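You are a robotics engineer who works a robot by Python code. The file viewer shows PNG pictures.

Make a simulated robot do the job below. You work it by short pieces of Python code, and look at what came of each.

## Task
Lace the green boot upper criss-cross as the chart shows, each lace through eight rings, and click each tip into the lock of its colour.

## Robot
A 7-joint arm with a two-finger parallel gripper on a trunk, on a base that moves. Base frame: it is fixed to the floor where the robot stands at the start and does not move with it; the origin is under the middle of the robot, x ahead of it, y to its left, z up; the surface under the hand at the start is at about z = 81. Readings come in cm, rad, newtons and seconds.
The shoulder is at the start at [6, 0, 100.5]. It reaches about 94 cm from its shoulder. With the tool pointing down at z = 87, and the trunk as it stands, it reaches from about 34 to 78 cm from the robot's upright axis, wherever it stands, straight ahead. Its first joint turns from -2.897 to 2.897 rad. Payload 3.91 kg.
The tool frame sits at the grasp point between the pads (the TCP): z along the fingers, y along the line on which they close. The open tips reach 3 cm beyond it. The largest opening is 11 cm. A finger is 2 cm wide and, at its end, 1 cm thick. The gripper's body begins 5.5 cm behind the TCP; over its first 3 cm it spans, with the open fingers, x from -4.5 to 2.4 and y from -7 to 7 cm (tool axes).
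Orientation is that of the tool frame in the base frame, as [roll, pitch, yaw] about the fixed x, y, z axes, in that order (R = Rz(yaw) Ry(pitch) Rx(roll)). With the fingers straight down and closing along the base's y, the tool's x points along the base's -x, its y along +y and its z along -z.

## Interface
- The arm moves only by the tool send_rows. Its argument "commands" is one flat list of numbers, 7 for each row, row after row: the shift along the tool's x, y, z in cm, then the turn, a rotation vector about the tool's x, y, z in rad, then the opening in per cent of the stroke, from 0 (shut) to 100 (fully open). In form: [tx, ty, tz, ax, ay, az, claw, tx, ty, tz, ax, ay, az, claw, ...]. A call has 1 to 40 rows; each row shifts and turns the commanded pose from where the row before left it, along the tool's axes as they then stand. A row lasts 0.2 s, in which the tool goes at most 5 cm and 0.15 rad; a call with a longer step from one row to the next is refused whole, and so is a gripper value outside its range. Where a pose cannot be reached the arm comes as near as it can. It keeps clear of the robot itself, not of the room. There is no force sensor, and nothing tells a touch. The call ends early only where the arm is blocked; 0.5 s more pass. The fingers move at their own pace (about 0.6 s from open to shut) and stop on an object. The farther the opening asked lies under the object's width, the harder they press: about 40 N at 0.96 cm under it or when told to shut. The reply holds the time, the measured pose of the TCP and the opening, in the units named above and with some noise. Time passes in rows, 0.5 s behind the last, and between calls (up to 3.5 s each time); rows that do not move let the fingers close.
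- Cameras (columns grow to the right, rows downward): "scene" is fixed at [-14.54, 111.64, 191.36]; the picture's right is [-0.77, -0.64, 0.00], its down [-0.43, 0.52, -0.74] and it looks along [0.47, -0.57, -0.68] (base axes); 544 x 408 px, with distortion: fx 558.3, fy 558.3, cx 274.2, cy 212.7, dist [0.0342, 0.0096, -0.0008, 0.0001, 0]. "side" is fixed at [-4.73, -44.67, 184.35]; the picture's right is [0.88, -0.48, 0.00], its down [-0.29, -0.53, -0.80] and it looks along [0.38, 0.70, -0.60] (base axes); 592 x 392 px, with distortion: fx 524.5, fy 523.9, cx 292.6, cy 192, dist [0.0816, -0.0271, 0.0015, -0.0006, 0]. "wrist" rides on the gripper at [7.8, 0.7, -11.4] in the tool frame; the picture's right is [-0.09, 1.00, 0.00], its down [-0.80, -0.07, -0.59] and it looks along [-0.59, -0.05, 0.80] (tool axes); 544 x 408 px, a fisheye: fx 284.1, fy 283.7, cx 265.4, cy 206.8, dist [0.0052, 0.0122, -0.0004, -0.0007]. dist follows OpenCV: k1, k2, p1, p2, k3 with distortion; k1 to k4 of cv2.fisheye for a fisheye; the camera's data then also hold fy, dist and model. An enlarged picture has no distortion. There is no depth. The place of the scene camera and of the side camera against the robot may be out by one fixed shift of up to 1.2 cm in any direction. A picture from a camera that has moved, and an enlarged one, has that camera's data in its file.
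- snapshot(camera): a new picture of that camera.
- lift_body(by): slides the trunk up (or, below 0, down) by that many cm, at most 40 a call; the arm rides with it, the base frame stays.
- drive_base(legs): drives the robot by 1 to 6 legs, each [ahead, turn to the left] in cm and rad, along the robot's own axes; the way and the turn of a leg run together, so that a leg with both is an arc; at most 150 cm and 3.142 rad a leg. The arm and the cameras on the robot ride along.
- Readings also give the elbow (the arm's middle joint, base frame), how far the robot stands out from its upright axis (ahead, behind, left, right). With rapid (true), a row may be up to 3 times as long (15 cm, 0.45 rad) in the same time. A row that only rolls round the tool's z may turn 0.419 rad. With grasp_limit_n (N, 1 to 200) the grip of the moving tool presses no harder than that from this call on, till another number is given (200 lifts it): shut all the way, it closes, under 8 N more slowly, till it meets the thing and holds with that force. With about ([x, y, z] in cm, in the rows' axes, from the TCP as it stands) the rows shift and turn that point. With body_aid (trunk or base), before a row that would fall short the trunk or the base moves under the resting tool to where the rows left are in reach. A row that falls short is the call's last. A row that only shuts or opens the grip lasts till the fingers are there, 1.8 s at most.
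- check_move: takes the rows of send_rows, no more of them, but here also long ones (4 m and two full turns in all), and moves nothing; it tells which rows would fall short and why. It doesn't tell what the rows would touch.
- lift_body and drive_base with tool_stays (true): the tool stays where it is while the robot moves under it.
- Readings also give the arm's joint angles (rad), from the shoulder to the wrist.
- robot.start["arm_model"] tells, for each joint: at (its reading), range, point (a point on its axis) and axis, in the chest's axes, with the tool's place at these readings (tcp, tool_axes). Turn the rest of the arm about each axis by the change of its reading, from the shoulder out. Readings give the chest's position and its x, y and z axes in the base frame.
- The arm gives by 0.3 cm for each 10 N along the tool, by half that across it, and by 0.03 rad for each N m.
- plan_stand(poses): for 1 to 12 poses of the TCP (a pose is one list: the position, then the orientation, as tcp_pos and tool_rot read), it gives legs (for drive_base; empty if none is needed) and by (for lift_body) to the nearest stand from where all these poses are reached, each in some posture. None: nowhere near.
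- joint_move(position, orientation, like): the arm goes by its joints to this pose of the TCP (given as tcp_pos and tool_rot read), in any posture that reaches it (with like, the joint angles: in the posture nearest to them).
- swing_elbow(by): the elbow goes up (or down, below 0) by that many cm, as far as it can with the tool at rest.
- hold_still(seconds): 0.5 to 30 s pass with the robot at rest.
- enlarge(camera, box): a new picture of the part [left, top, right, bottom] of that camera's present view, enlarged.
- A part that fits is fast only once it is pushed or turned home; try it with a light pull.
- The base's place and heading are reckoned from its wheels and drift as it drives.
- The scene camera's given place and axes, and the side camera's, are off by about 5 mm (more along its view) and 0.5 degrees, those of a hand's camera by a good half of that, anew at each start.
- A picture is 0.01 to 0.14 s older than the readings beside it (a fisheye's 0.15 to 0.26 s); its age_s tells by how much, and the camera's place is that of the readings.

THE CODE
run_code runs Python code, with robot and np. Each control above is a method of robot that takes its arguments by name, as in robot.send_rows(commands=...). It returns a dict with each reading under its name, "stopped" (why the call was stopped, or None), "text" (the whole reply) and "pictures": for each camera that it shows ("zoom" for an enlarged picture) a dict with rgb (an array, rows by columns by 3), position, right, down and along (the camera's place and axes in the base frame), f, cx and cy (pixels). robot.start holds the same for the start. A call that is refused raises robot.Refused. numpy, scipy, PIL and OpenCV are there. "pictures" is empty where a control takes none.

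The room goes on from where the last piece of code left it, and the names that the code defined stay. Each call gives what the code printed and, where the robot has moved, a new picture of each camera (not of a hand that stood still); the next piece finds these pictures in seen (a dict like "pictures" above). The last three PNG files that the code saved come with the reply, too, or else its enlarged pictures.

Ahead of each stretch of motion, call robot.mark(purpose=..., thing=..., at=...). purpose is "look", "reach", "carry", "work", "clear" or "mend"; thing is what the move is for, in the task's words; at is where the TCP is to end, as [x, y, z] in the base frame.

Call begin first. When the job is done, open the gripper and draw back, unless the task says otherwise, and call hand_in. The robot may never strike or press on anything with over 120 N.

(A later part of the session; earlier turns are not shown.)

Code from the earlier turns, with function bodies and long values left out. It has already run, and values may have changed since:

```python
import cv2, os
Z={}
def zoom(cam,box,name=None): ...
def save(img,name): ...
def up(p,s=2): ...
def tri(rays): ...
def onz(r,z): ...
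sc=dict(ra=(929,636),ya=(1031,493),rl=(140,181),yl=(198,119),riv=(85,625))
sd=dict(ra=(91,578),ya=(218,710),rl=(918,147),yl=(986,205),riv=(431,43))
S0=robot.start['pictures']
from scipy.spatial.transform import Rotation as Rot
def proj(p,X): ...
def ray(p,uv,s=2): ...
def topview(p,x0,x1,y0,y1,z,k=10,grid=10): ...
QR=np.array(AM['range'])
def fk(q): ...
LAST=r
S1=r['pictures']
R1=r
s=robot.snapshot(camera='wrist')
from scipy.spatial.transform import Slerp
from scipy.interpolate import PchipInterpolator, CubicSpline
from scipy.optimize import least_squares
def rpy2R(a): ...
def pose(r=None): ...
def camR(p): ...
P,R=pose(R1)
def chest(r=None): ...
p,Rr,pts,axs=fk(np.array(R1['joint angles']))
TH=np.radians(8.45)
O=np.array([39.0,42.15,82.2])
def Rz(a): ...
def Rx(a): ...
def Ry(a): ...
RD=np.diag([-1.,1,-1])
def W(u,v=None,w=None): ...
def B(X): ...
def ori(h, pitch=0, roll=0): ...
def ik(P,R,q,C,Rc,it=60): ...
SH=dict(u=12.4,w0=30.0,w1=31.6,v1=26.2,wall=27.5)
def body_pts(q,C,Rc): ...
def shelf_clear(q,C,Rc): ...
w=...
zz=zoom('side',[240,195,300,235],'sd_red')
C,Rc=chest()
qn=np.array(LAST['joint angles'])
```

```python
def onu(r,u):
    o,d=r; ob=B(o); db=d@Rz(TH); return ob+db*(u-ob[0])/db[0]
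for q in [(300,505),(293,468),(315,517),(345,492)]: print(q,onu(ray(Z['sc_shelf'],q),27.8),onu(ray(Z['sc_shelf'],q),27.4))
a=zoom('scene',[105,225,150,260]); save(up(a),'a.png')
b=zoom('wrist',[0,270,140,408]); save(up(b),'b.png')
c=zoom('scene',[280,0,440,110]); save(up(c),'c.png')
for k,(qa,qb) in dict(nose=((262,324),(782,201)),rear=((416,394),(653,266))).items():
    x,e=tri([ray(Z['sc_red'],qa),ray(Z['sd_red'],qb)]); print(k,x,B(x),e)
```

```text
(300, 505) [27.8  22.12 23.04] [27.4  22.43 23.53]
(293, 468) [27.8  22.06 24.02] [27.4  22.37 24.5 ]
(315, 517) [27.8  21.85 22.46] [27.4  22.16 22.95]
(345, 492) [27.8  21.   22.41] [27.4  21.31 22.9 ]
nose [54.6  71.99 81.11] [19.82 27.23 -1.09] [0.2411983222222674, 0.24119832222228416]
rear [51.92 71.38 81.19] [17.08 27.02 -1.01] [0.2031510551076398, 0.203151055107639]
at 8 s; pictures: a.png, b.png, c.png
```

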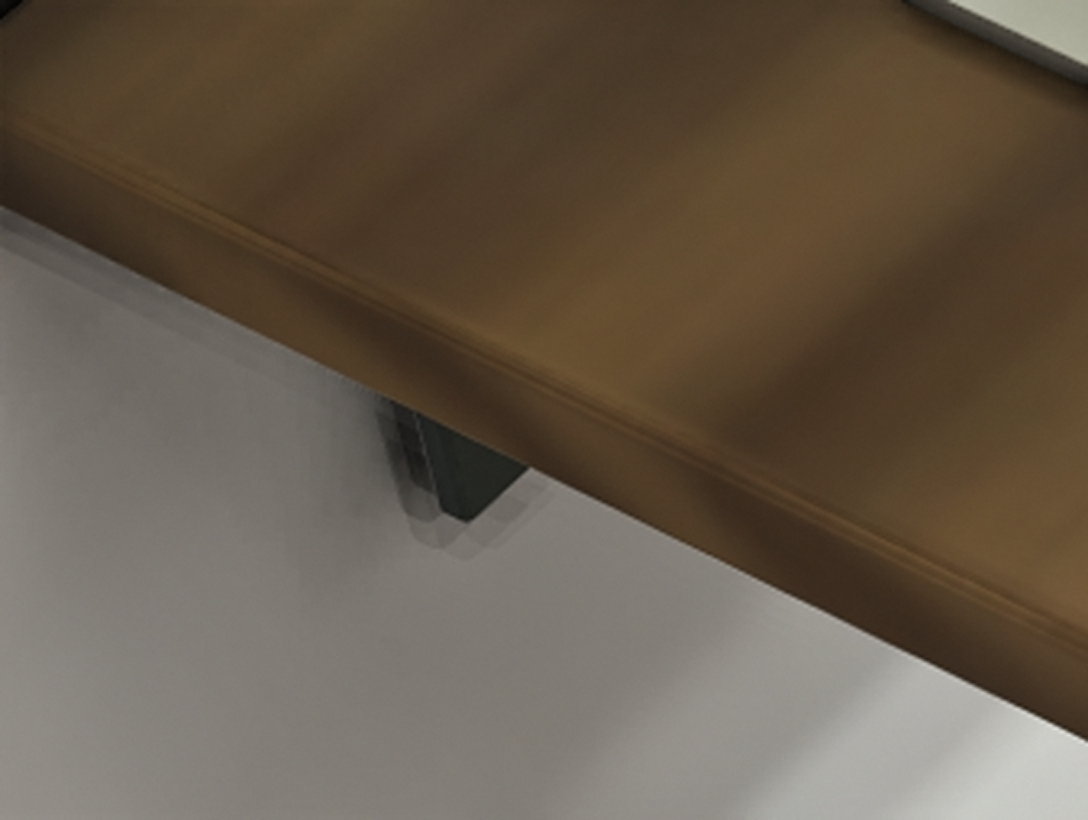

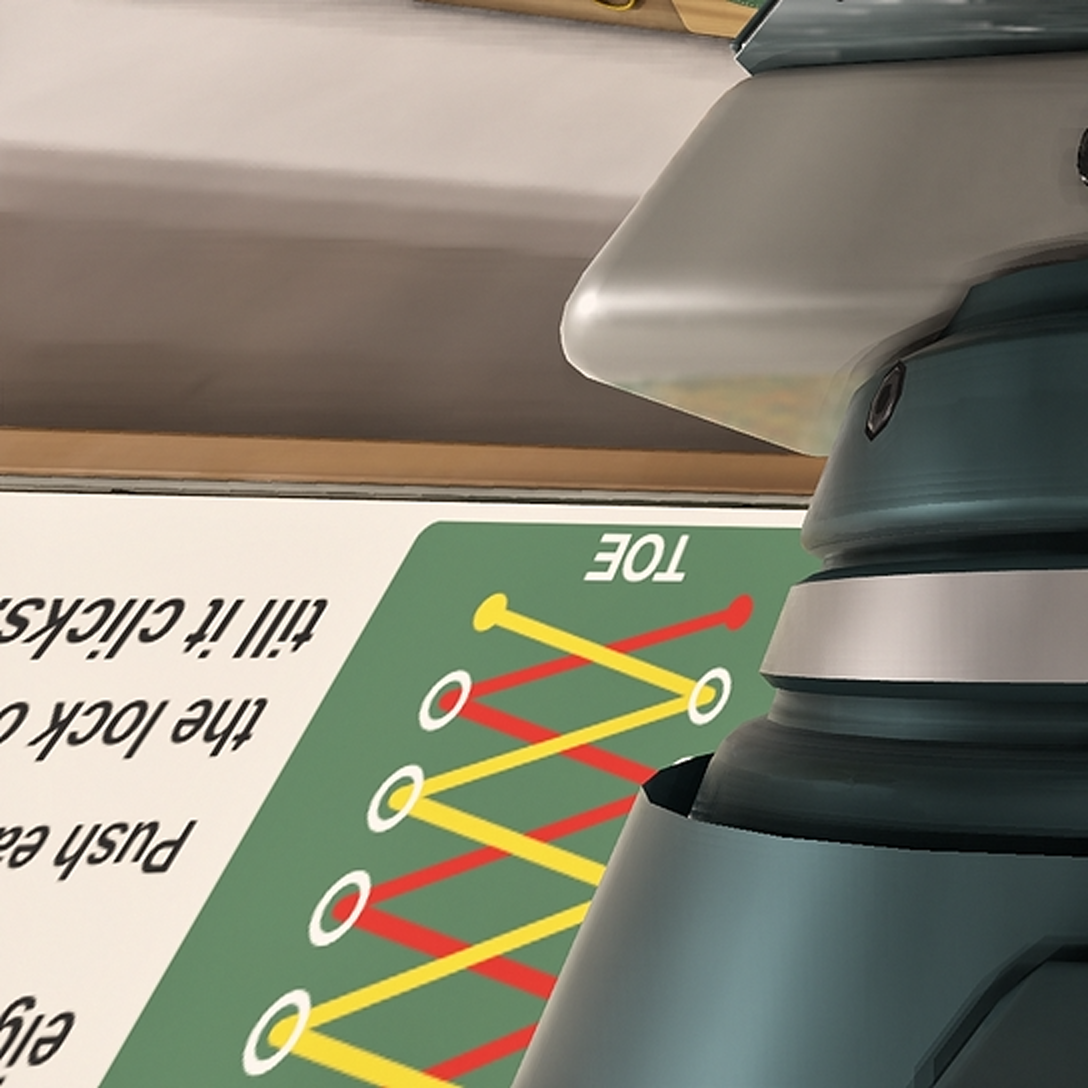

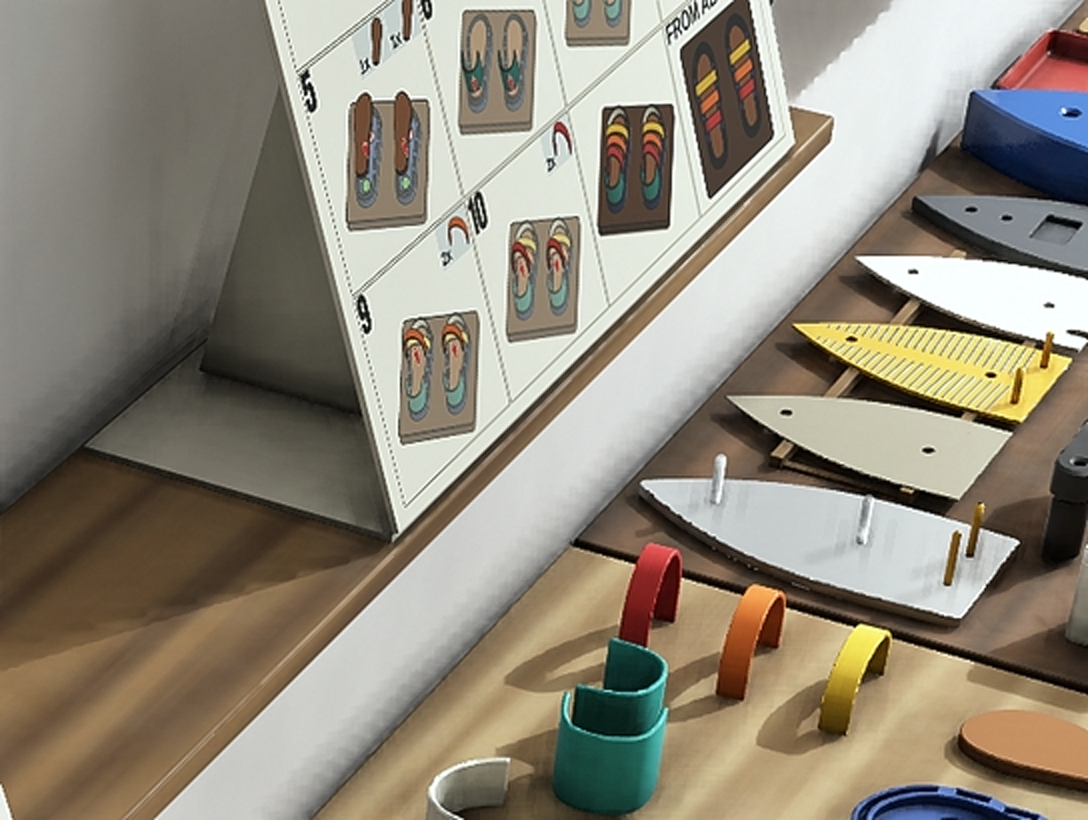

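```python
LOG=[]
CAMT=np.array([7.76,0.73,-11.41]); CAMR=Rot.from_matrix(np.array([[-0.0881,-0.8018,-0.591],[0.9961,-0.0705,-0.0527],[0.0005,-0.5934,0.8049]])).as_matrix()
SH=dict(u=12.6,w0=30.1,w1=31.6,v1=26.0,wall=27.5)
def campose():
    w=robot.snapshot(camera='wrist')['pictures']['wrist']
    R=Rot.from_matrix(camR(w)).as_matrix()@CAMR.T; return w['position']-R@CAMT,R,w
def after(r):
    global LAST
    LAST=r; P,R,w=campose(); LOG.append((r['tcp_pos'],r['tool_rot'],np.array(w['position']),camR(w))); return P,R
def status():
    r=LAST; P,R,w=campose()
    print('t',r['t'],'stop',r['stopped'],'tipB',B(P+3*R[:,2]),'err',B(P)-B(CMD[0]),'rd',B(r['tcp_pos'])-B(CMD[0]),'rot err',np.round(Rot.from_matrix(CMD[1].T@R).as_rotvec(),3).tolist(),'w',r['width'],'q',np.array(r['joint angles']),'chest z',r['chest position'][2],'shelf',np.round(shelf_clear(np.array(r['joint angles']),*chest()),1))
def key(u,v,w,h,pitch=0,roll=0,op=None,frame=True):
    # fingertip centre at boot coords (u,v,w)
    R=ori(h,pitch,roll); return (W(u,v,w)-3*R[:,2],R,op)
def dense(keys,smooth=True,n=400):
    ks=[(CMD[0],CMD[1],CMD[2])]
    for k in keys: ks.append((k[0],k[1],ks[-1][2] if k[2] is None else k[2]))
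    T=np.array([k[0]+3*k[1][:,2] for k in ks]); Rs=Rot.from_matrix(np.array([k[1] for k in ks])); op=np.array([k[2] for k in ks],float)
    an=(Rs[:-1].inv()*Rs[1:]).magnitude(); d=np.linalg.norm(np.diff(T,axis=0),axis=1)
    s=np.r_[0,np.cumsum(np.maximum(np.hypot(d,an*20),1e-3))]; t=np.linspace(0,s[-1],n)
    if smooth and len(ks)>2:
        Tb=PchipInterpolator(s,B(T))(t); T2=W(Tb)
        Q=Rs.as_quat()
        for i in range(1,len(Q)):
            if Q[i]@Q[i-1]<0: Q[i]*=-1
        R2=Rot.from_quat(CubicSpline(s,Q,bc_type='natural')(t)) if smooth==2 else Slerp(s,Rs)(t)
    else:
        T2=np.stack([np.interp(t,s,T[:,i]) for i in range(3)],1); R2=Slerp(s,Rs)(t)
    M=R2.as_matrix(); return T2-3*M[:,:,2],R2,np.interp(t,s,op)
def plan(keys,v=4.5,wv=0.14,smooth=True,acc=1.5,v0=None,v1=None):
    P,R,op=dense(keys,smooth,n=1500)
    d=np.linalg.norm(np.diff(P,axis=0),axis=1); a=(R[:-1].inv()*R[1:]).magnitude()
    L=np.maximum(np.maximum(d,a*v/wv),1e-7); S=np.r_[0,np.cumsum(L)]; m=(S[1:]+S[:-1])/2
    v0=v0 or min(v,0.6); v1=v1 or min(v,0.3)
    sp=np.minimum(v,np.minimum(np.sqrt(v0**2+2*acc*m),np.sqrt(v1**2+2*acc*(S[-1]-m))))
    T=np.r_[0,np.cumsum(L/sp)]; n=max(1,int(np.ceil(T[-1]))); tt=np.linspace(0,T[-1],n+1)[1:]
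    tt[-1]=T[-1]; Rn=Slerp(T,R)(tt).as_matrix()
    return [(np.array([np.interp(t,T,P[:,i]) for i in range(3)]),Rn[j],float(np.interp(t,T,op))) for j,t in enumerate(tt)]
def rows_of(ps,start=None):
    P,R=(start or CMD)[:2]; out=[]
    for p,r,o in ps:
        out+=list(R.T@(p-P))+list(Rot.from_matrix(R.T@r).as_rotvec())+[float(np.clip(o/11*100,0,100))]; P,R=p,r
    return [float(x) for x in out]
def check(ps,dz=0,q=None,verbose=False):
    C,Rc=chest(); C=C+[0,0,dz]; q=np.array(LAST['joint angles']) if q is None else q; res=[]
    for p,r,o in ps:
        q2,e=ik(p,r,q,C,Rc); sc_=shelf_clear(q2,C,Rc); res.append([e,sc_[0],sc_[1],np.abs(q2-q).max(),np.minimum(q2-QR[:,0],QR[:,1]-q2).min(),q2[5]]); q=q2
        if verbose: print(B(p+3*r[:,2]),q,np.array(res[-1]))
    res=np.array(res); print('rows',len(ps),'ikerr %.2f shelf %.1f wall %.1f dq %.2f lim %.2f q6min %.2f'%(res[:,0].max(),res[:,1].min(),res[:,2].min(),res[1:,3].max() if len(res)>1 else 0,res[:,4].min(),res[:,5].min()),'q end',q)
    return res,q
def run(ps,quiet=False,**kw):
    global CMD
    for i in range(0,len(ps),40):
        part=ps[i:i+40]; r=robot.send_rows(commands=rows_of(part),**kw); CMD=part[-1]; P,R=after(r)
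        if r['stopped'] or np.linalg.norm(P-CMD[0])>1.0:
            print('STOP',r['text'][:600]); status(); CMD=(P,R,CMD[2]); raise RuntimeError('stopped')
    if not quiet: status()
def trunk(by,stay=False):
    global CMD
    r=robot.lift_body(by=by,tool_stays=True) if stay else robot.lift_body(by=by)
    P,R=after(r); CMD=(P,R,CMD[2]); status()
P,R,_=campose(); CMD=(P,R,11.0)
robot.mark(purpose='reach',thing='red lace tip',at=[float(x) for x in W(17,27,2)])
trunk(-23,stay=True)
ps=plan([key(9,26,4.5,4,op=2.5)]); check(ps)
print(robot.check_move(commands=rows_of(ps))['text'])
```

```text
t 12.3 stop None tipB [-23.37  27.59  20.44] err [0. 0. 0.] rd [-0.03  0.   -0.03] rot err [0.0, 0.0, 0.0] w 11.01 q [-0.88  0.12  0.13  1.23 -0.02  1.78  1.01] chest z 77.86 shelf [29.7 44.6]
rows 11 ikerr 0.00 shelf 0.0 wall 13.3 dq 0.08 lim 0.24 q6min 1.53 q end [-0.43  0.57 -0.01  1.04  0.    1.53  0.64]
every row is in reach
at 12 s; pictures: scene, wrist, side
```

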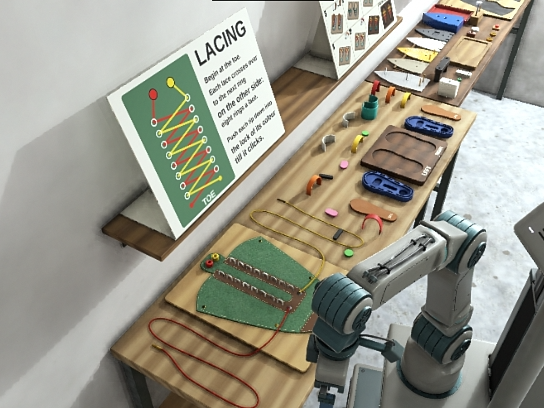

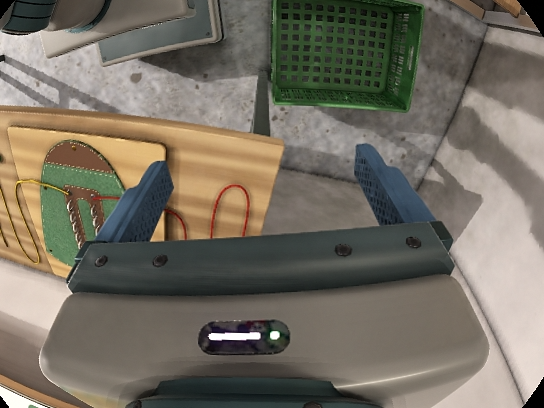

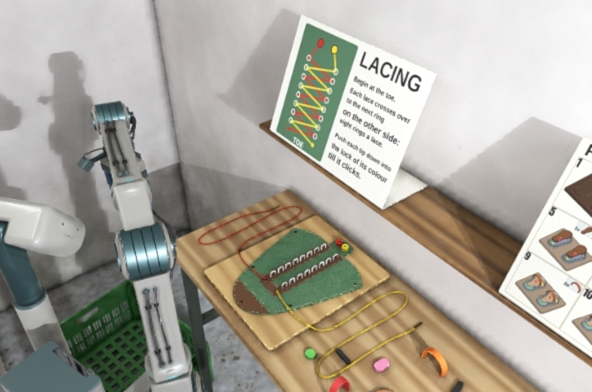

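```python
ps=plan([key(8,26,4.5,4,pitch=20,op=3.0)]); check(ps)
run(ps)
def here(): return campose()[:2]
def zoomat(cam,X,size,name=None):
    base=robot.snapshot(camera=cam)['pictures'][cam]; c=proj(base,X); H,Wd=base['rgb'].shape[:2]
    w=size/2; h=w*H/Wd
    if cam=='wrist': h=w
    cx=float(np.clip(c[0],w,Wd-w)); cy=float(np.clip(c[1],h,H-h))
    return zoom(cam,[int(round(cx-w)),int(round(cy-h)),int(round(cx+w)),int(round(cy+h))],name)
P,R=here(); POSE2=(P,R,LAST['width'])
save(up(zoomat('scene',P+2*R[:,2],90,'sc2')),'a.png'); save(up(zoomat('side',P+2*R[:,2],98,'sd2')),'b.png'); save(up(zoomat('wrist',P+3*R[:,2],150,'wr2')),'c.png')
```

```text
rows 11 ikerr 0.00 shelf 8.1 wall 17.7 dq 0.08 lim 0.25 q6min 1.12 q end [-0.54  0.36 -0.01  1.42 -0.26  1.12  0.83]
t 15.2 stop None tipB [ 7.9  25.77  4.43] err [-0.1  -0.24 -0.07] rd [-0.01 -0.28 -0.01] rot err [-0.003, 0.002, -0.0] w 3.01 q [-0.58  0.35 -0.07  1.42 -0.22  1.11  0.8 ] chest z 77.86 shelf [ 8.  17.7]
at 15 s; pictures: scene, wrist, side, a.png, b.png, c.png
```

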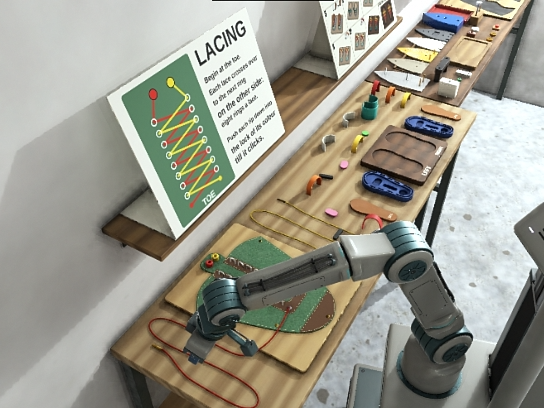

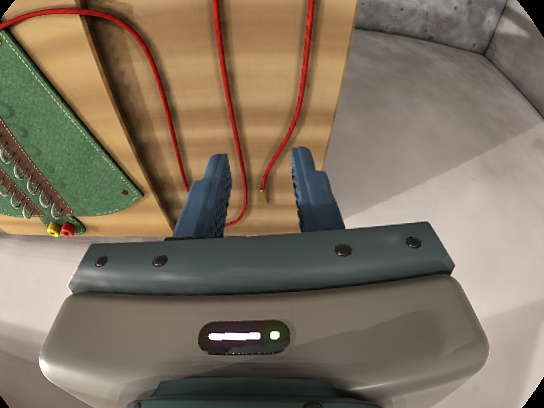

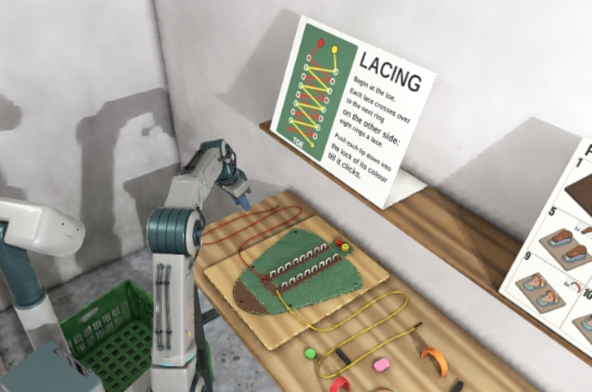

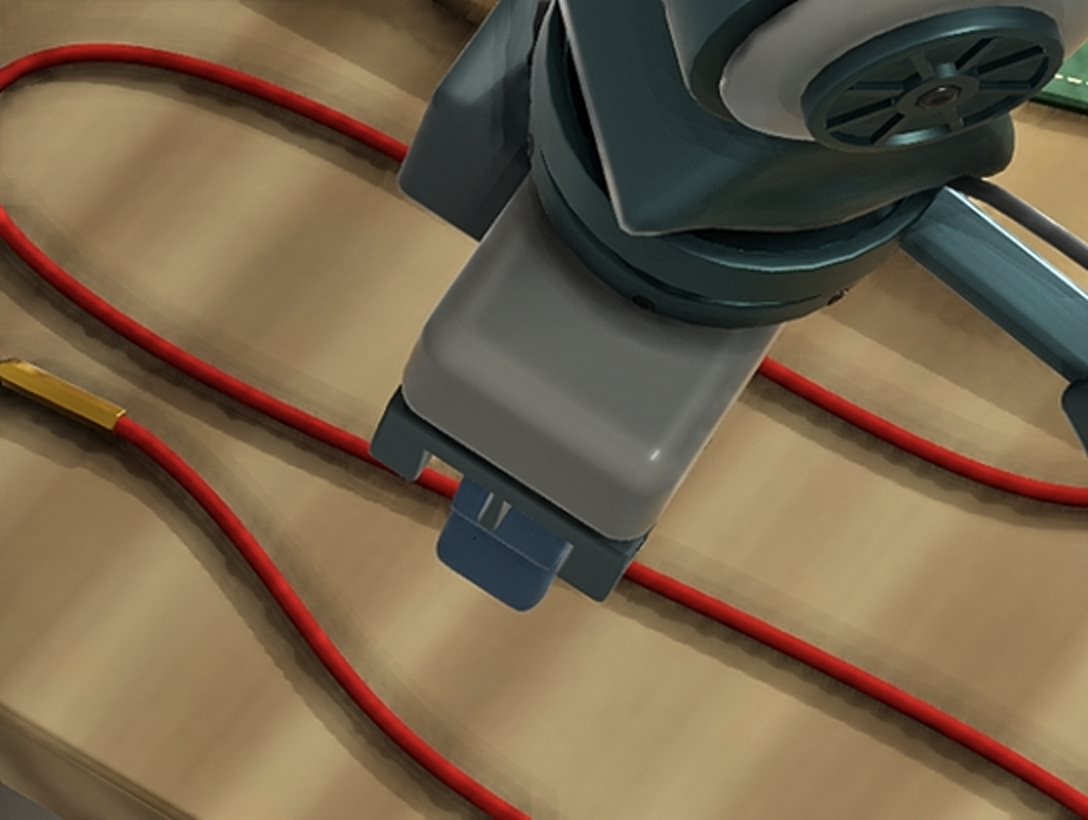

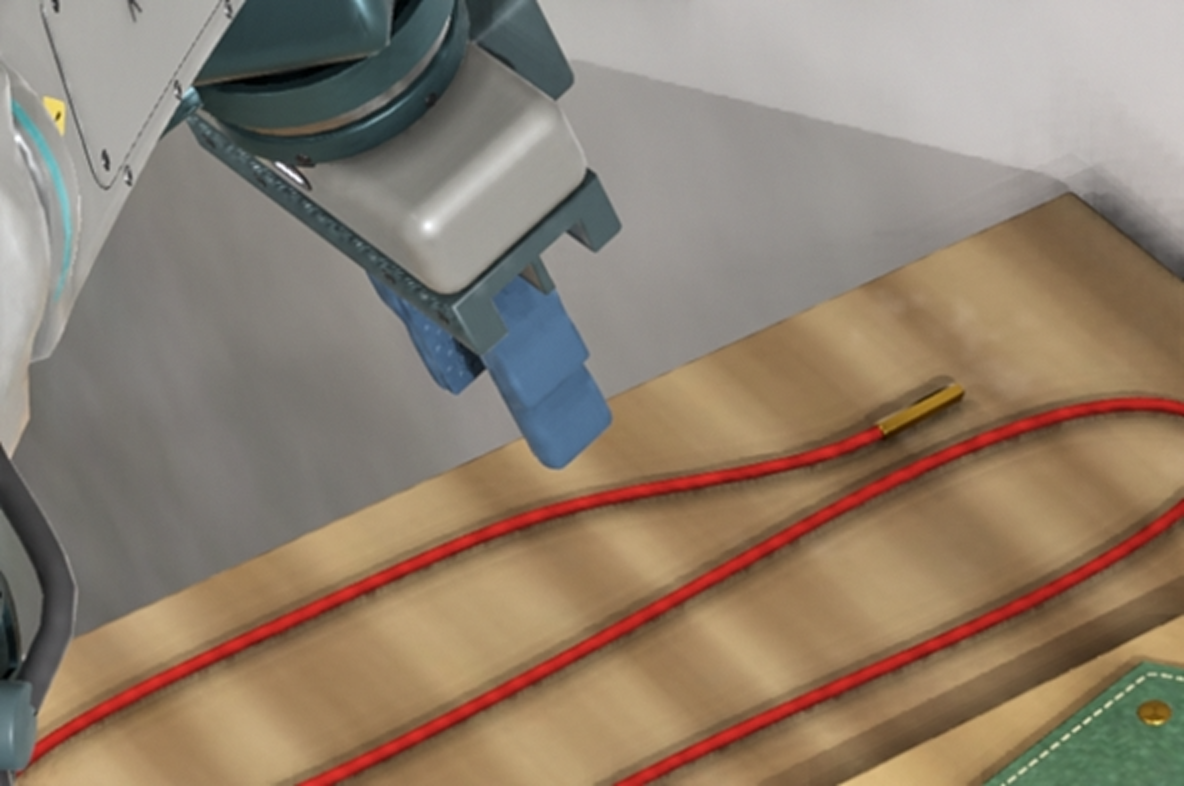

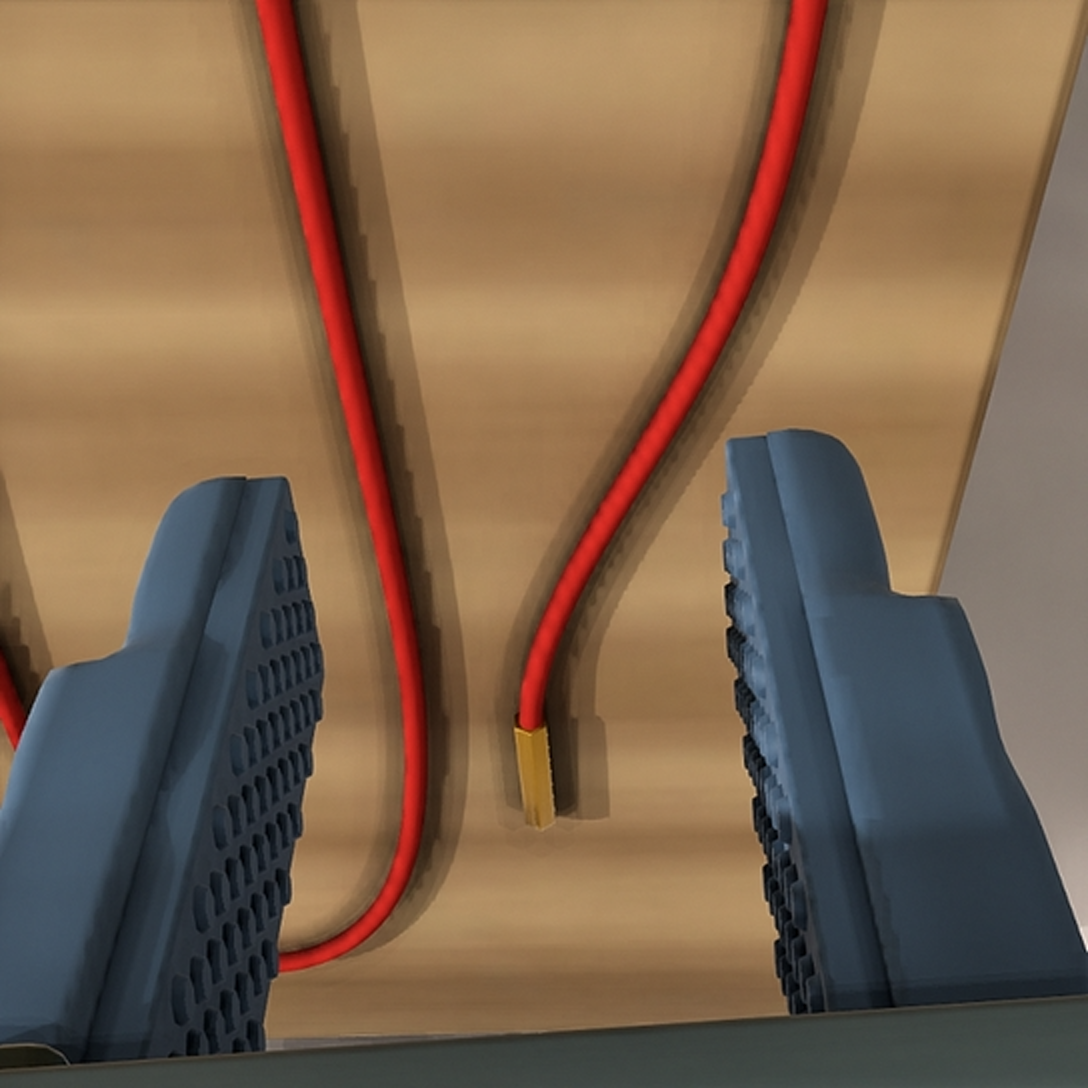

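```python
a=zoom('wrist',[0,120,140,250],'w2_boot'); save(up(a),'a.png')
b=zoom('wrist',[0,0,70,80],'w2_b2'); save(up(b),'b.png')
c=zoom('scene',[195,265,295,340],'sc2_b'); save(up(c),'c.png')
```

```text
at 15 s; pictures: a.png, b.png, c.png
```

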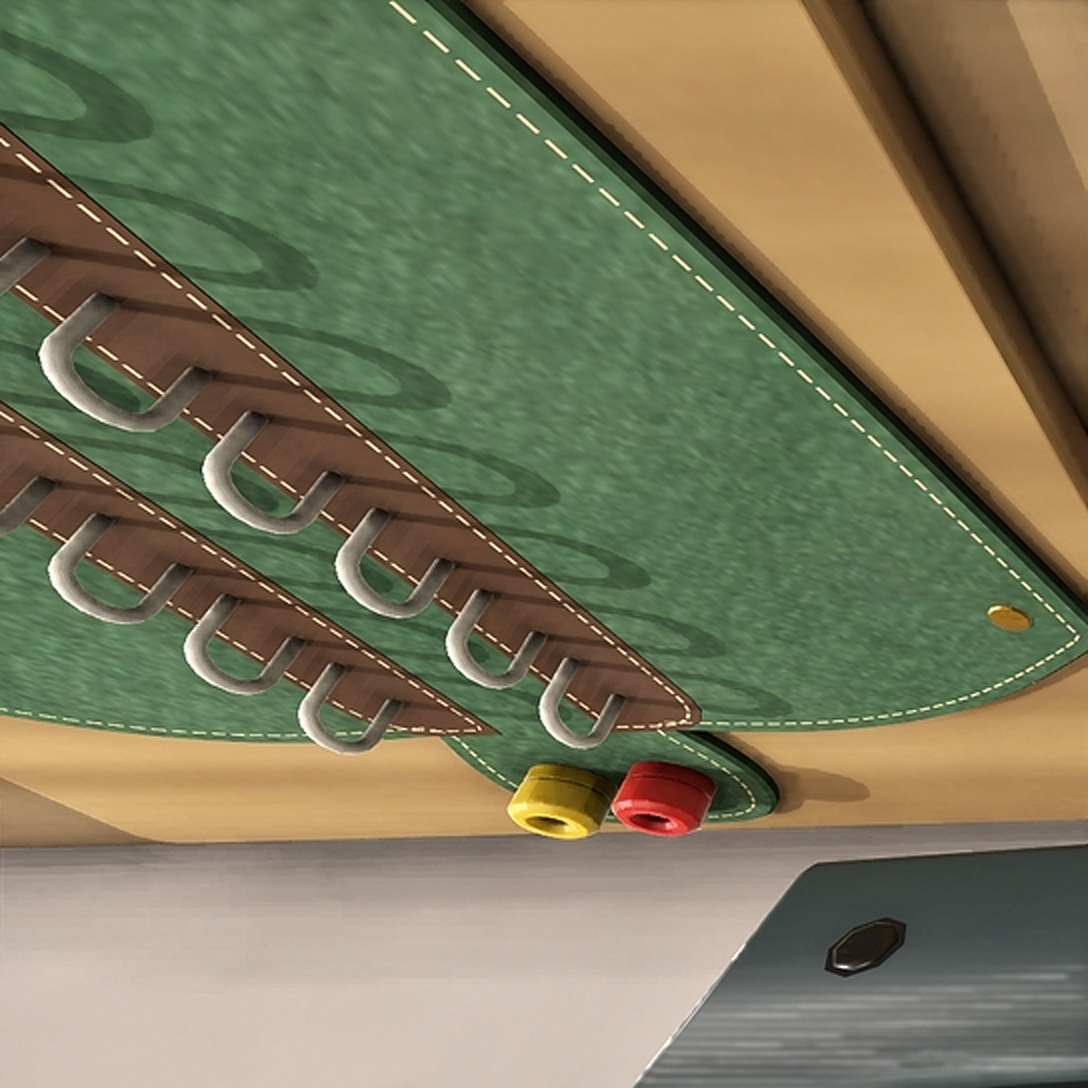

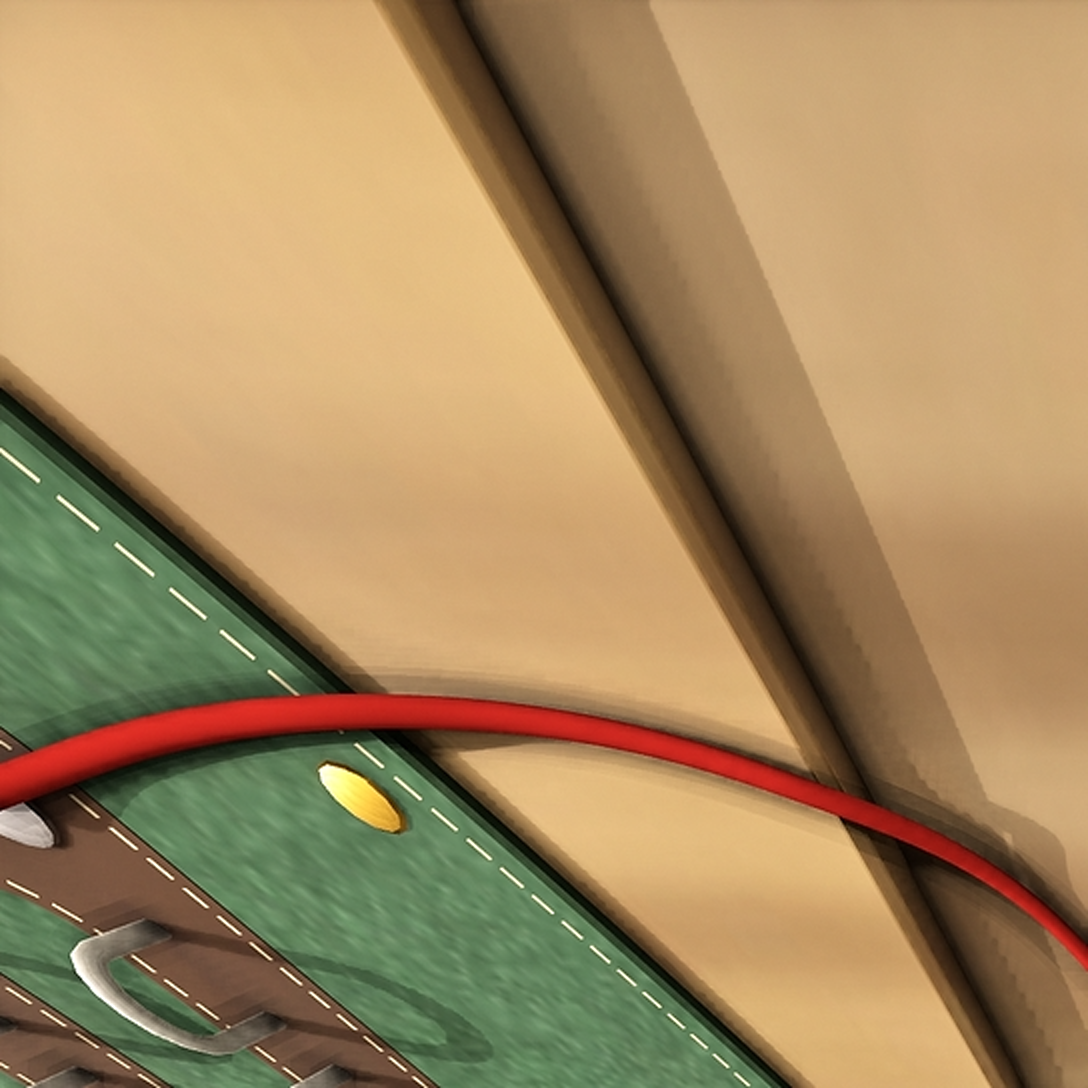

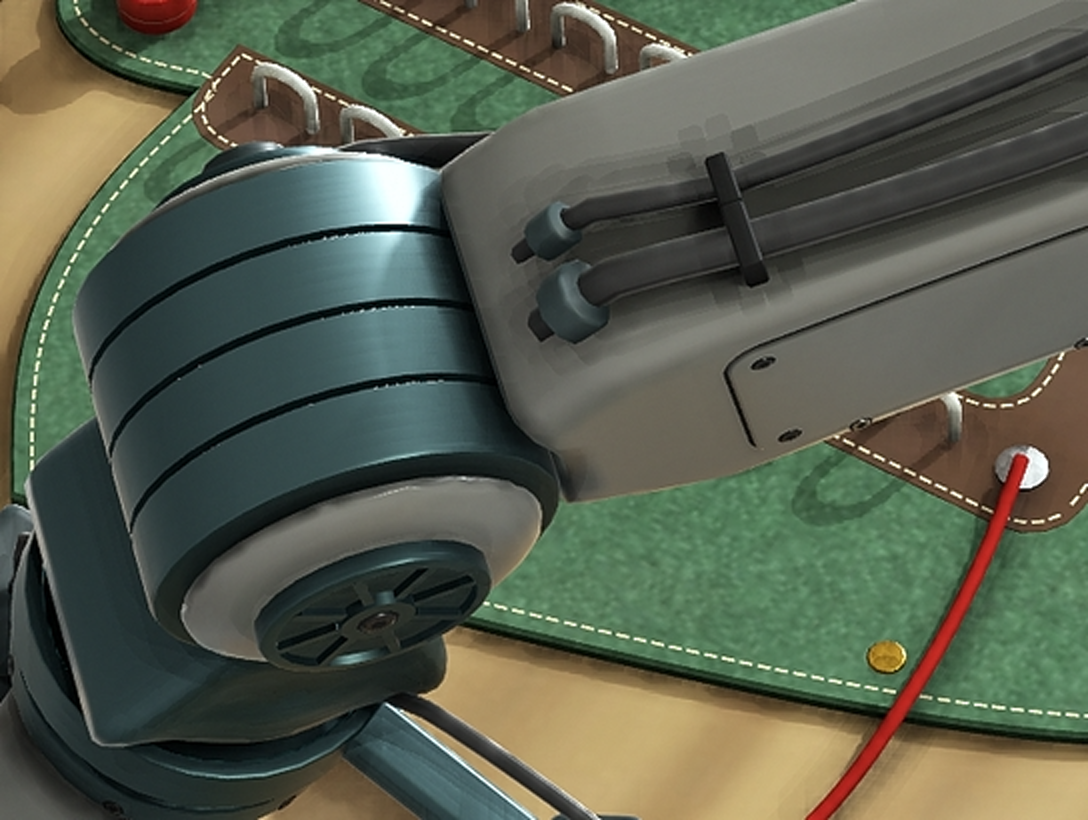

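```python
OBS=[]  # (pic, camera, point, uv, sigma_px)
def ob(pic,cam,d,sg=2.0):
    for k,uv in d.items(): OBS.append((pic,cam,k,uv,sg))
ob('sc_boot','scene',{**{k:v for k,v in sc.items() if k!='riv'},'LB':(85,625),'LF':(806,806)})
ob('sd_boot','side',{**{k:v for k,v in sd.items() if k!='riv'},'LB':(431,43),'RB':(1099,632)})
ob('sc_all','scene',dict(T=(823,492),RF=(760,353),RB=(580,219),LB=(376,457),LF=(638,523)),1.0)
ob('sd_all','side',dict(T=(336,562),RF=(593,581),RB=(934,469),LB=(621,195),LF=(398,380)),1.2)
ob('wr_boot','w0',dict(ra=(620,291),ya=(343,353),LF=(949,216),RF=(38,420),L1=(628,378),R1=(357,437)))
ob('w1_boot','wrist',dict(T=(474,240),RF=(213,500),RB=(255,940),ya=(456,542),ra=(663,576),R1=(473,594),L1=(676,628)))
ob('w2_boot','wrist',dict(LB=(1009,617),L4=(105,298),L5=(256,416),L6=(380,513),L7=(486,593),L8=(573,661),L3h=(36,243),L4h=(201,372),L5h=(335,476),L6h=(446,562),L7h=(539,635),L8h=(620,698),R6=(103,519),R7=(231,598),R8=(338,666),R5h=(44,481),R6h=(184,568),R7h=(297,641),R8h=(394,703),rl=(658,820),yl=(552,824)),2.5)
ob('w2_b2','wrist',dict(LF=(361,797),L1=(152,930),L1h=(270,1020)),4)
ob('sc_red','scene',dict(rn=(262,324),rr=(416,394)),3); ob('sd_red','side',dict(rn=(782,201),rr=(653,266)),3); ob('wr_red','w0',dict(rn=(459,714),rr=(482,620)),3); ob('wr2','wrist',dict(rn=(540,819),rr=(531,731)),3)
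ob('sc_yel','scene',dict(yn=(303,261),yr=(413,299)),3); ob('sd_yel','side',dict(yn=(762,391),yr=(656,467)),3)
TOBS=[] # wrist pics: tool-frame points
for pic,wd,pts_ in [('w1_fing',11.01,[((1,-1),(153,449)),((-1,-1),(186,543)),((1,1),(818,392)),((-1,1),(806,492))]),('wr2',3.01,[((1,-1),(288,478)),((1,1),(726,439)),((-1,-1),(324,665))])]:
    for sgn,uv in pts_: TOBS.append((pic,wd,sgn,uv))
HOBS=[('sc2_b',(378,622),POSE2,np.array(LAST['joint angles'])),('sc2',(940,95),POSE2,np.array(LAST['joint angles']))]
def corr(p,x,pre=None):
    R=camR(p); pos=np.array(p['position'],float)
    if pre is not None: Rp=Rz(pre[2]); c=np.array([40,40,0.]); pos=Rp@(pos-c)+c+[pre[0],pre[1],0]; R=Rp@R
    R=Rot.from_matrix(R).as_matrix(); pos=pos+R@x[:3]; R=R@Rot.from_rotvec(x[3:6]).as_matrix()
    q=dict(p); q.update(position=pos,right=R[:,0],down=R[:,1],along=R[:,2]); return q
PAR=dict(scene=np.zeros(6),side=np.zeros(6),wrist=np.zeros(6),w0=np.zeros(3),boot=np.array([39,42.15,82.2,TH]),geo=np.array([2.5,2.6,0.85]),T=np.array([-11.,0]),F=np.array([-2.,8]),Bk=np.array([15.,13]),an=np.array([-2.6,2.6,0.1]),lk=np.array([22,1.3,1.4]),rh=np.array([0.08]),
 rn=np.array([54.6,72,81.1]),rr=np.array([51.9,71.4,81.1]),yn=np.array([64,14.3,81.2]),yr=np.array([61.3,13.8,81.2]),fg=np.array([0.93,0.04]))
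def point(k,Q):
    if k in('rn','rr','yn','yr'): return Q[k]
    p,r_,a=Q['geo']; rh=Q['rh'][0]
    if k=='T': b=[*Q['T'],rh]
    elif k in('LF','RF'): b=[Q['F'][0],Q['F'][1]*(1 if k[0]=='L' else -1),rh]
    elif k in('LB','RB'): b=[Q['Bk'][0],Q['Bk'][1]*(1 if k[0]=='L' else -1),rh]
    elif k in('ra','ya'): b=Q['an']*[1,1 if k[0]=='r' else -1,1]
    elif k in('rl','yl'): b=Q['lk']*[1,1 if k[0]=='r' else -1,1]
    else: b=[(int(k[1])-1)*p+(a if k.endswith('h') else -a),r_ if k[0]=='L' else -r_,0]
    return Q['boot'][:3]+Rz(Q['boot'][3])@np.array(b,float)
def unpack(x):
    Q={};i=0
    for k,v in PAR.items(): Q[k]=x[i:i+len(v)]; i+=len(v)
    return Q
def toolof(p):
    R=Rot.from_matrix(camR(p)).as_matrix()@CAMR.T; return p['position']-R@CAMT,R
def resid(x,show=False):
    Q=unpack(x); out=[]; cams={}
    for pic,cam,k,uv,sg in OBS:
        if pic not in cams: cams[pic]=corr(Z[pic],Q['wrist' if cam=='w0' else cam],Q['w0'] if cam=='w0' else None)
        e=(proj(cams[pic],point(k,Q))*2+.5-uv); out+=list(e/sg)
        if show and np.abs(e/sg).max()>1.5: print(pic,k,e)
    for pic,wd,sgn,uv in TOBS:
        P,R=toolof(Z[pic]); X=P+R@np.array([sgn[0]*Q['fg'][0],sgn[1]*(wd/2+Q['fg'][1]),3]); e=proj(corr(Z[pic],Q['wrist']),X)*2+.5-uv; out+=list(e/3)
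        if show: print(pic,sgn,e)
    for c in('scene','side'): out+=list(Q[c][:3]/1.5)+list(Q[c][3:]/0.015)
    out+=list(Q['wrist'][:3]/0.25)+list(Q['wrist'][3:]/0.005)+list(Q['w0']/[1.5,1.5,0.02])+[(Q['geo'][0]-2.5)/0.02,(Q['rn'][2]-Q['rr'][2])/0.03,(Q['yn'][2]-Q['yr'][2])/0.03,(Q['yn'][2]-Q['rn'][2])/0.03]
    return np.array(out)
def solve():
    global PAR
    s_=least_squares(resid,np.concatenate(list(PAR.values())),loss='soft_l1',x_scale='jac'); PAR=unpack(s_.x); resid(s_.x,True)
    sd_=unpack(np.sqrt(np.diag(np.linalg.inv(s_.jac.T@s_.jac))))
    for k in PAR: print(k,np.round(PAR[k],3).tolist(),'+-',np.round(sd_[k],3).tolist())
solve()
for l in LOG:
    R=rpy2R(l[1]); print(R.T@(l[2]-l[0]),np.round(Rot.from_matrix(CAMR.T@R.T@l[3]).as_rotvec(),4).tolist())
```

```text
sc_boot rl [-1.62  3.9 ]
w1_boot RB [0.84 3.98]
w1_boot L1 [ 2.26 -3.58]
sc_red rr [-4.79 -1.  ]
wr2 rn [1.57 5.07]
wr2 rr [ 0.03 -4.87]
w1_fing (1, -1) [-5.01 -2.04]
w1_fing (-1, -1) [-7.28 -3.73]
w1_fing (1, 1) [5.4  2.92]
w1_fing (-1, 1) [4.73 1.45]
wr2 (1, -1) [ 2.75 -3.38]
wr2 (1, 1) [-3.79  2.37]
wr2 (-1, -1) [0.11 0.63]
scene [-1.636, -1.078, 1.521, -0.007, 0.012, 0.006] +- [0.56, 0.425, 0.382, 0.003, 0.004, 0.003]
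side [1.837, -0.241, -0.254, -0.004, -0.0, 0.006] +- [0.615, 0.348, 0.48, 0.002, 0.005, 0.002]
wrist [0.118, 0.287, -0.521, 0.005, 0.008, -0.003] +- [0.031, 0.071, 0.189, 0.003, 0.001, 0.002]
w0 [1.605, -0.595, -0.015] +- [0.079, 0.107, 0.003]
boot [39.995, 41.356, 81.509, 0.137] +- [0.131, 0.099, 0.171, 0.003]
geo [2.499, 2.607, 0.747] +- [0.01, 0.012, 0.01]
T [-11.694, 0.041] +- [0.06, 0.045]
F [-2.507, 8.502] +- [0.027, 0.031]
Bk [15.451, 13.026] +- [0.069, 0.051]
an [-2.508, 2.59, 0.119] +- [0.03, 0.019, 0.041]
lk [22.158, 1.324, 1.242] +- [0.093, 0.035, 0.046]
rh [0.062] +- [0.028]
rn [55.87, 71.062, 80.523] +- [0.255, 0.06, 0.192]
rr [53.261, 70.529, 80.548] +- [0.249, 0.059, 0.194]
yn [64.948, 13.189, 80.522] +- [0.161, 0.221, 0.192]
yr [62.28, 12.755, 80.529] +- [0.153, 0.218, 0.194]
fg [0.952, 0.34] +- [0.022, 0.037]
[  7.73   0.71 -11.45] [0.0009, 0.0007, -0.0008]
[  7.87   0.78 -11.37] [-0.0014, -0.0001, 0.0011]
at 15 s; pictures: none, as the robot has not moved
```

```python
_res0=resid
def resid(x,show=False):
    Q=unpack(x); return np.r_[_res0(x,show),(Q['fg'][1]-0.05)/0.01]
solve()
def cal(p,cam): return corr(p,PAR[cam])
def setframe():
    global O,TH
    O=PAR['boot'][:3].copy(); TH=float(PAR['boot'][3])
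setframe()
for k in('rn','rr','yn','yr'): print(k,B(PAR[k]))
for n,a,b in [('chart bl',(351,479),(541,258)),('chart br',(569,264),(765,417)),('shelf corner',(323,514),(519,248))]:
    x,e=tri([ray(cal(S0['scene'],'scene'),a),ray(cal(S0['side'],'side'),b)]); print(n,B(x),np.array(e))
P,R=POSE2[:2]; wc=P-20.5*R[:,2]; C,Rc=chest(); p,Rr,pts,axs=fk(np.array(LAST['joint angles'])); a6=Rc@axs[5]
o,d=ray(cal(Z['sc2_b'],'scene'),(378,622)); print('hub',tri([(o,d),(wc,a6)]),wc, np.linalg.norm(wc-o), Z['sc2_b']['f'])
im=up(Z['sc2_b']).copy(); cam=cal(Z['sc2_b'],'scene')
for X in body_pts(np.array(LAST['joint angles']),C,Rc):
    u=proj(cam,X)*2+.5; cv2.circle(im,(int(u[0]),int(u[1])),3,(255,0,255),-1)
save(im,'a.png')
im=up(Z['sd2']).copy(); cam=cal(Z['sd2'],'side')
for X in [(x,y,z) for x in(-1,1) for y in(-1.5,1.5,-2.5) for z in (3,)]+[(x,y,-5.5) for x in(-2.4,2.4) for y in(-7,7)]:
    u=proj(cam,P+R@np.array(X))*2+.5; cv2.circle(im,(int(u[0]),int(u[1])),3,(255,0,255),-1)
save(im,'b.png')
```

```text
sc_boot rl [-1.43  3.46]
w1_boot RB [0.53 3.37]
sc_red rr [-5.61 -0.52]
wr2 rr [-0.75 -4.68]
w1_fing (1, -1) [-4.68 -1.66]
w1_fing (-1, -1) [-6.3  -2.92]
w1_fing (1, 1) [0.12 2.35]
w1_fing (-1, 1) [-0.25  1.51]
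wr2 (1, -1) [21.02 -4.95]
wr2 (1, 1) [-32.86   3.66]
wr2 (-1, -1) [18.1   0.26]
scene [-1.827, -1.208, 1.297, -0.008, 0.011, 0.012] +- [0.562, 0.427, 0.387, 0.003, 0.004, 0.003]
side [0.837, -0.247, -0.416, -0.005, 0.009, 0.008] +- [0.577, 0.35, 0.475, 0.002, 0.004, 0.002]
wrist [0.164, 0.09, 0.081, -0.002, 0.007, -0.001] +- [0.05, 0.051, 0.127, 0.002, 0.001, 0.002]
w0 [1.552, -0.478, -0.02] +- [0.079, 0.097, 0.003]
boot [40.394, 41.45, 81.035, 0.131] +- [0.091, 0.101, 0.139, 0.002]
geo [2.515, 2.611, 0.754] +- [0.009, 0.012, 0.01]
T [-11.769, 0.036] +- [0.056, 0.045]
F [-2.52, 8.504] +- [0.027, 0.031]
Bk [15.56, 13.054] +- [0.068, 0.05]
an [-2.53, 2.59, 0.109] +- [0.03, 0.019, 0.042]
lk [22.299, 1.326, 1.272] +- [0.092, 0.035, 0.045]
rh [0.044] +- [0.029]
rn [56.614, 71.174, 79.995] +- [0.201, 0.07, 0.157]
rr [53.985, 70.651, 80.016] +- [0.196, 0.072, 0.159]
yn [65.355, 13.045, 79.995] +- [0.135, 0.217, 0.158]
yr [62.662, 12.628, 80.002] +- [0.128, 0.215, 0.16]
fg [0.925, 0.077] +- [0.022, 0.042]
rn [19.96 27.36 -1.04]
rr [17.28 27.18 -1.02]
yn [ 21.04 -31.42  -1.04]
yr [ 18.32 -31.48  -1.03]
chart bl [12.98 21.15 32.37] [0.1 0.1]
chart br [ 13.03 -21.06  32.33] [0.04 0.04]
shelf corner [12.63 25.86 31.9 ] [0.05 0.05]
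hub (array([ 32.02,  69.19, 107.75]), [0.07250806535136692, 0.07250637420808499]) [ 35.23  66.99 108.73] 105.05085629236167 3038.1
at 15 s; pictures: a.png, b.png
```

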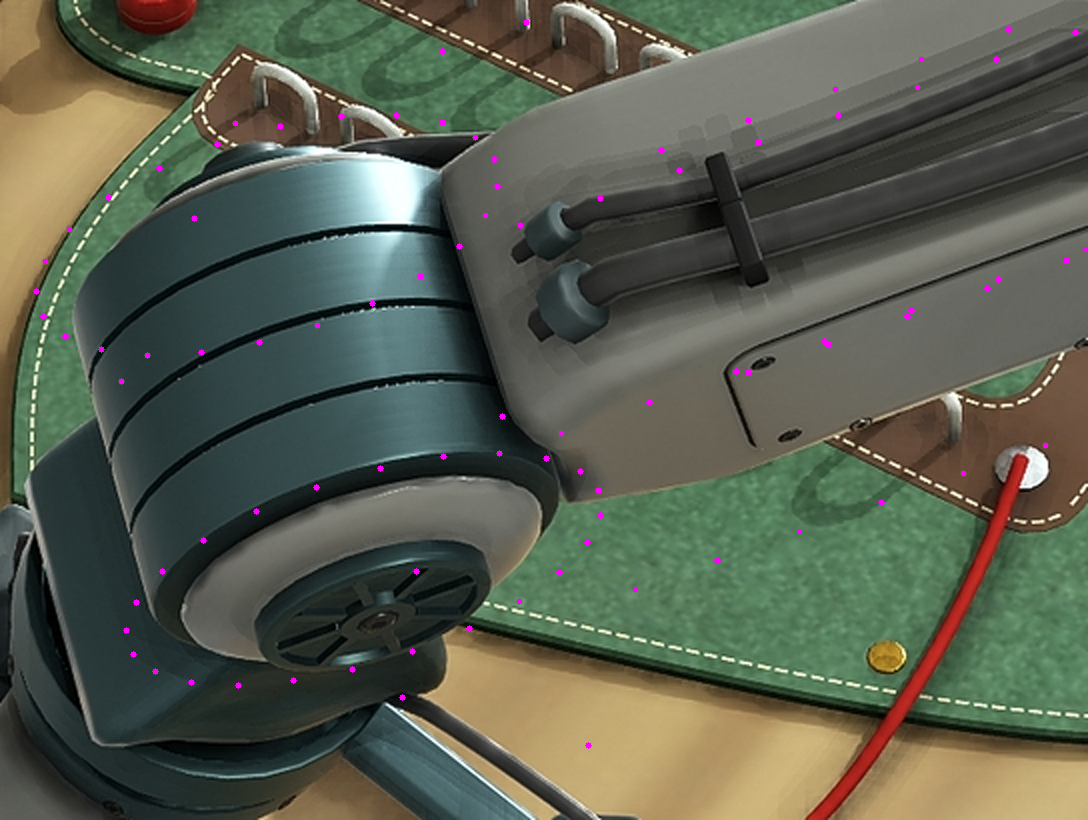

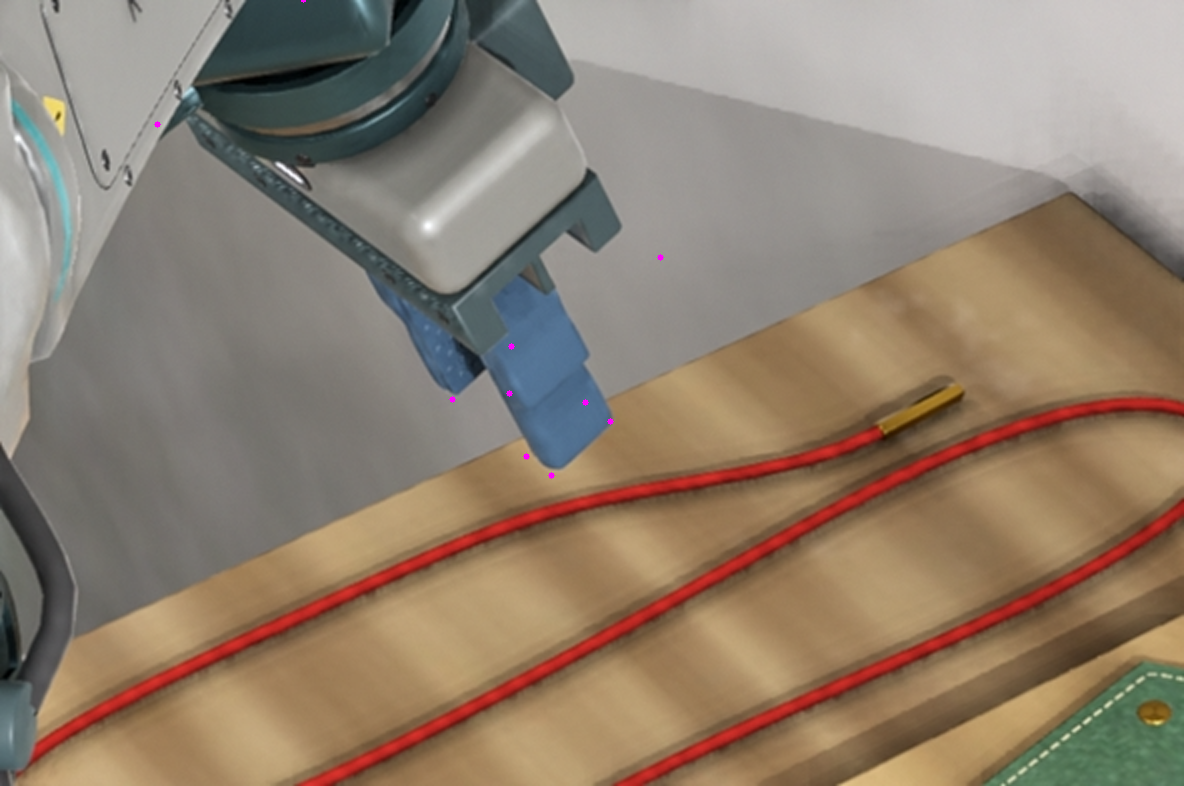

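```python
old=Z['wr2']
P,R=here(); print(B(P+3*R[:,2]),B(POSE2[0]+3*POSE2[1][:,2]),B(CMD[0]+3*CMD[1][:,2]))
new=zoomat('wrist',POSE2[0]+3*POSE2[1][:,2],150,'wr2b'); print(old['position'],new['position'],old['age_s'],new['age_s'],Z['w2_boot']['position'])
save(up(new),'a.png')
```

```text
[ 6.17 26.77  5.6 ] [ 6.17 26.77  5.6 ] [ 6.27 27.01  5.66]
[30.96 66.83 97.54] [30.96 66.83 97.54] 0.196 0.196 [30.96 66.83 97.54]
at 15 s; pictures: a.png
```

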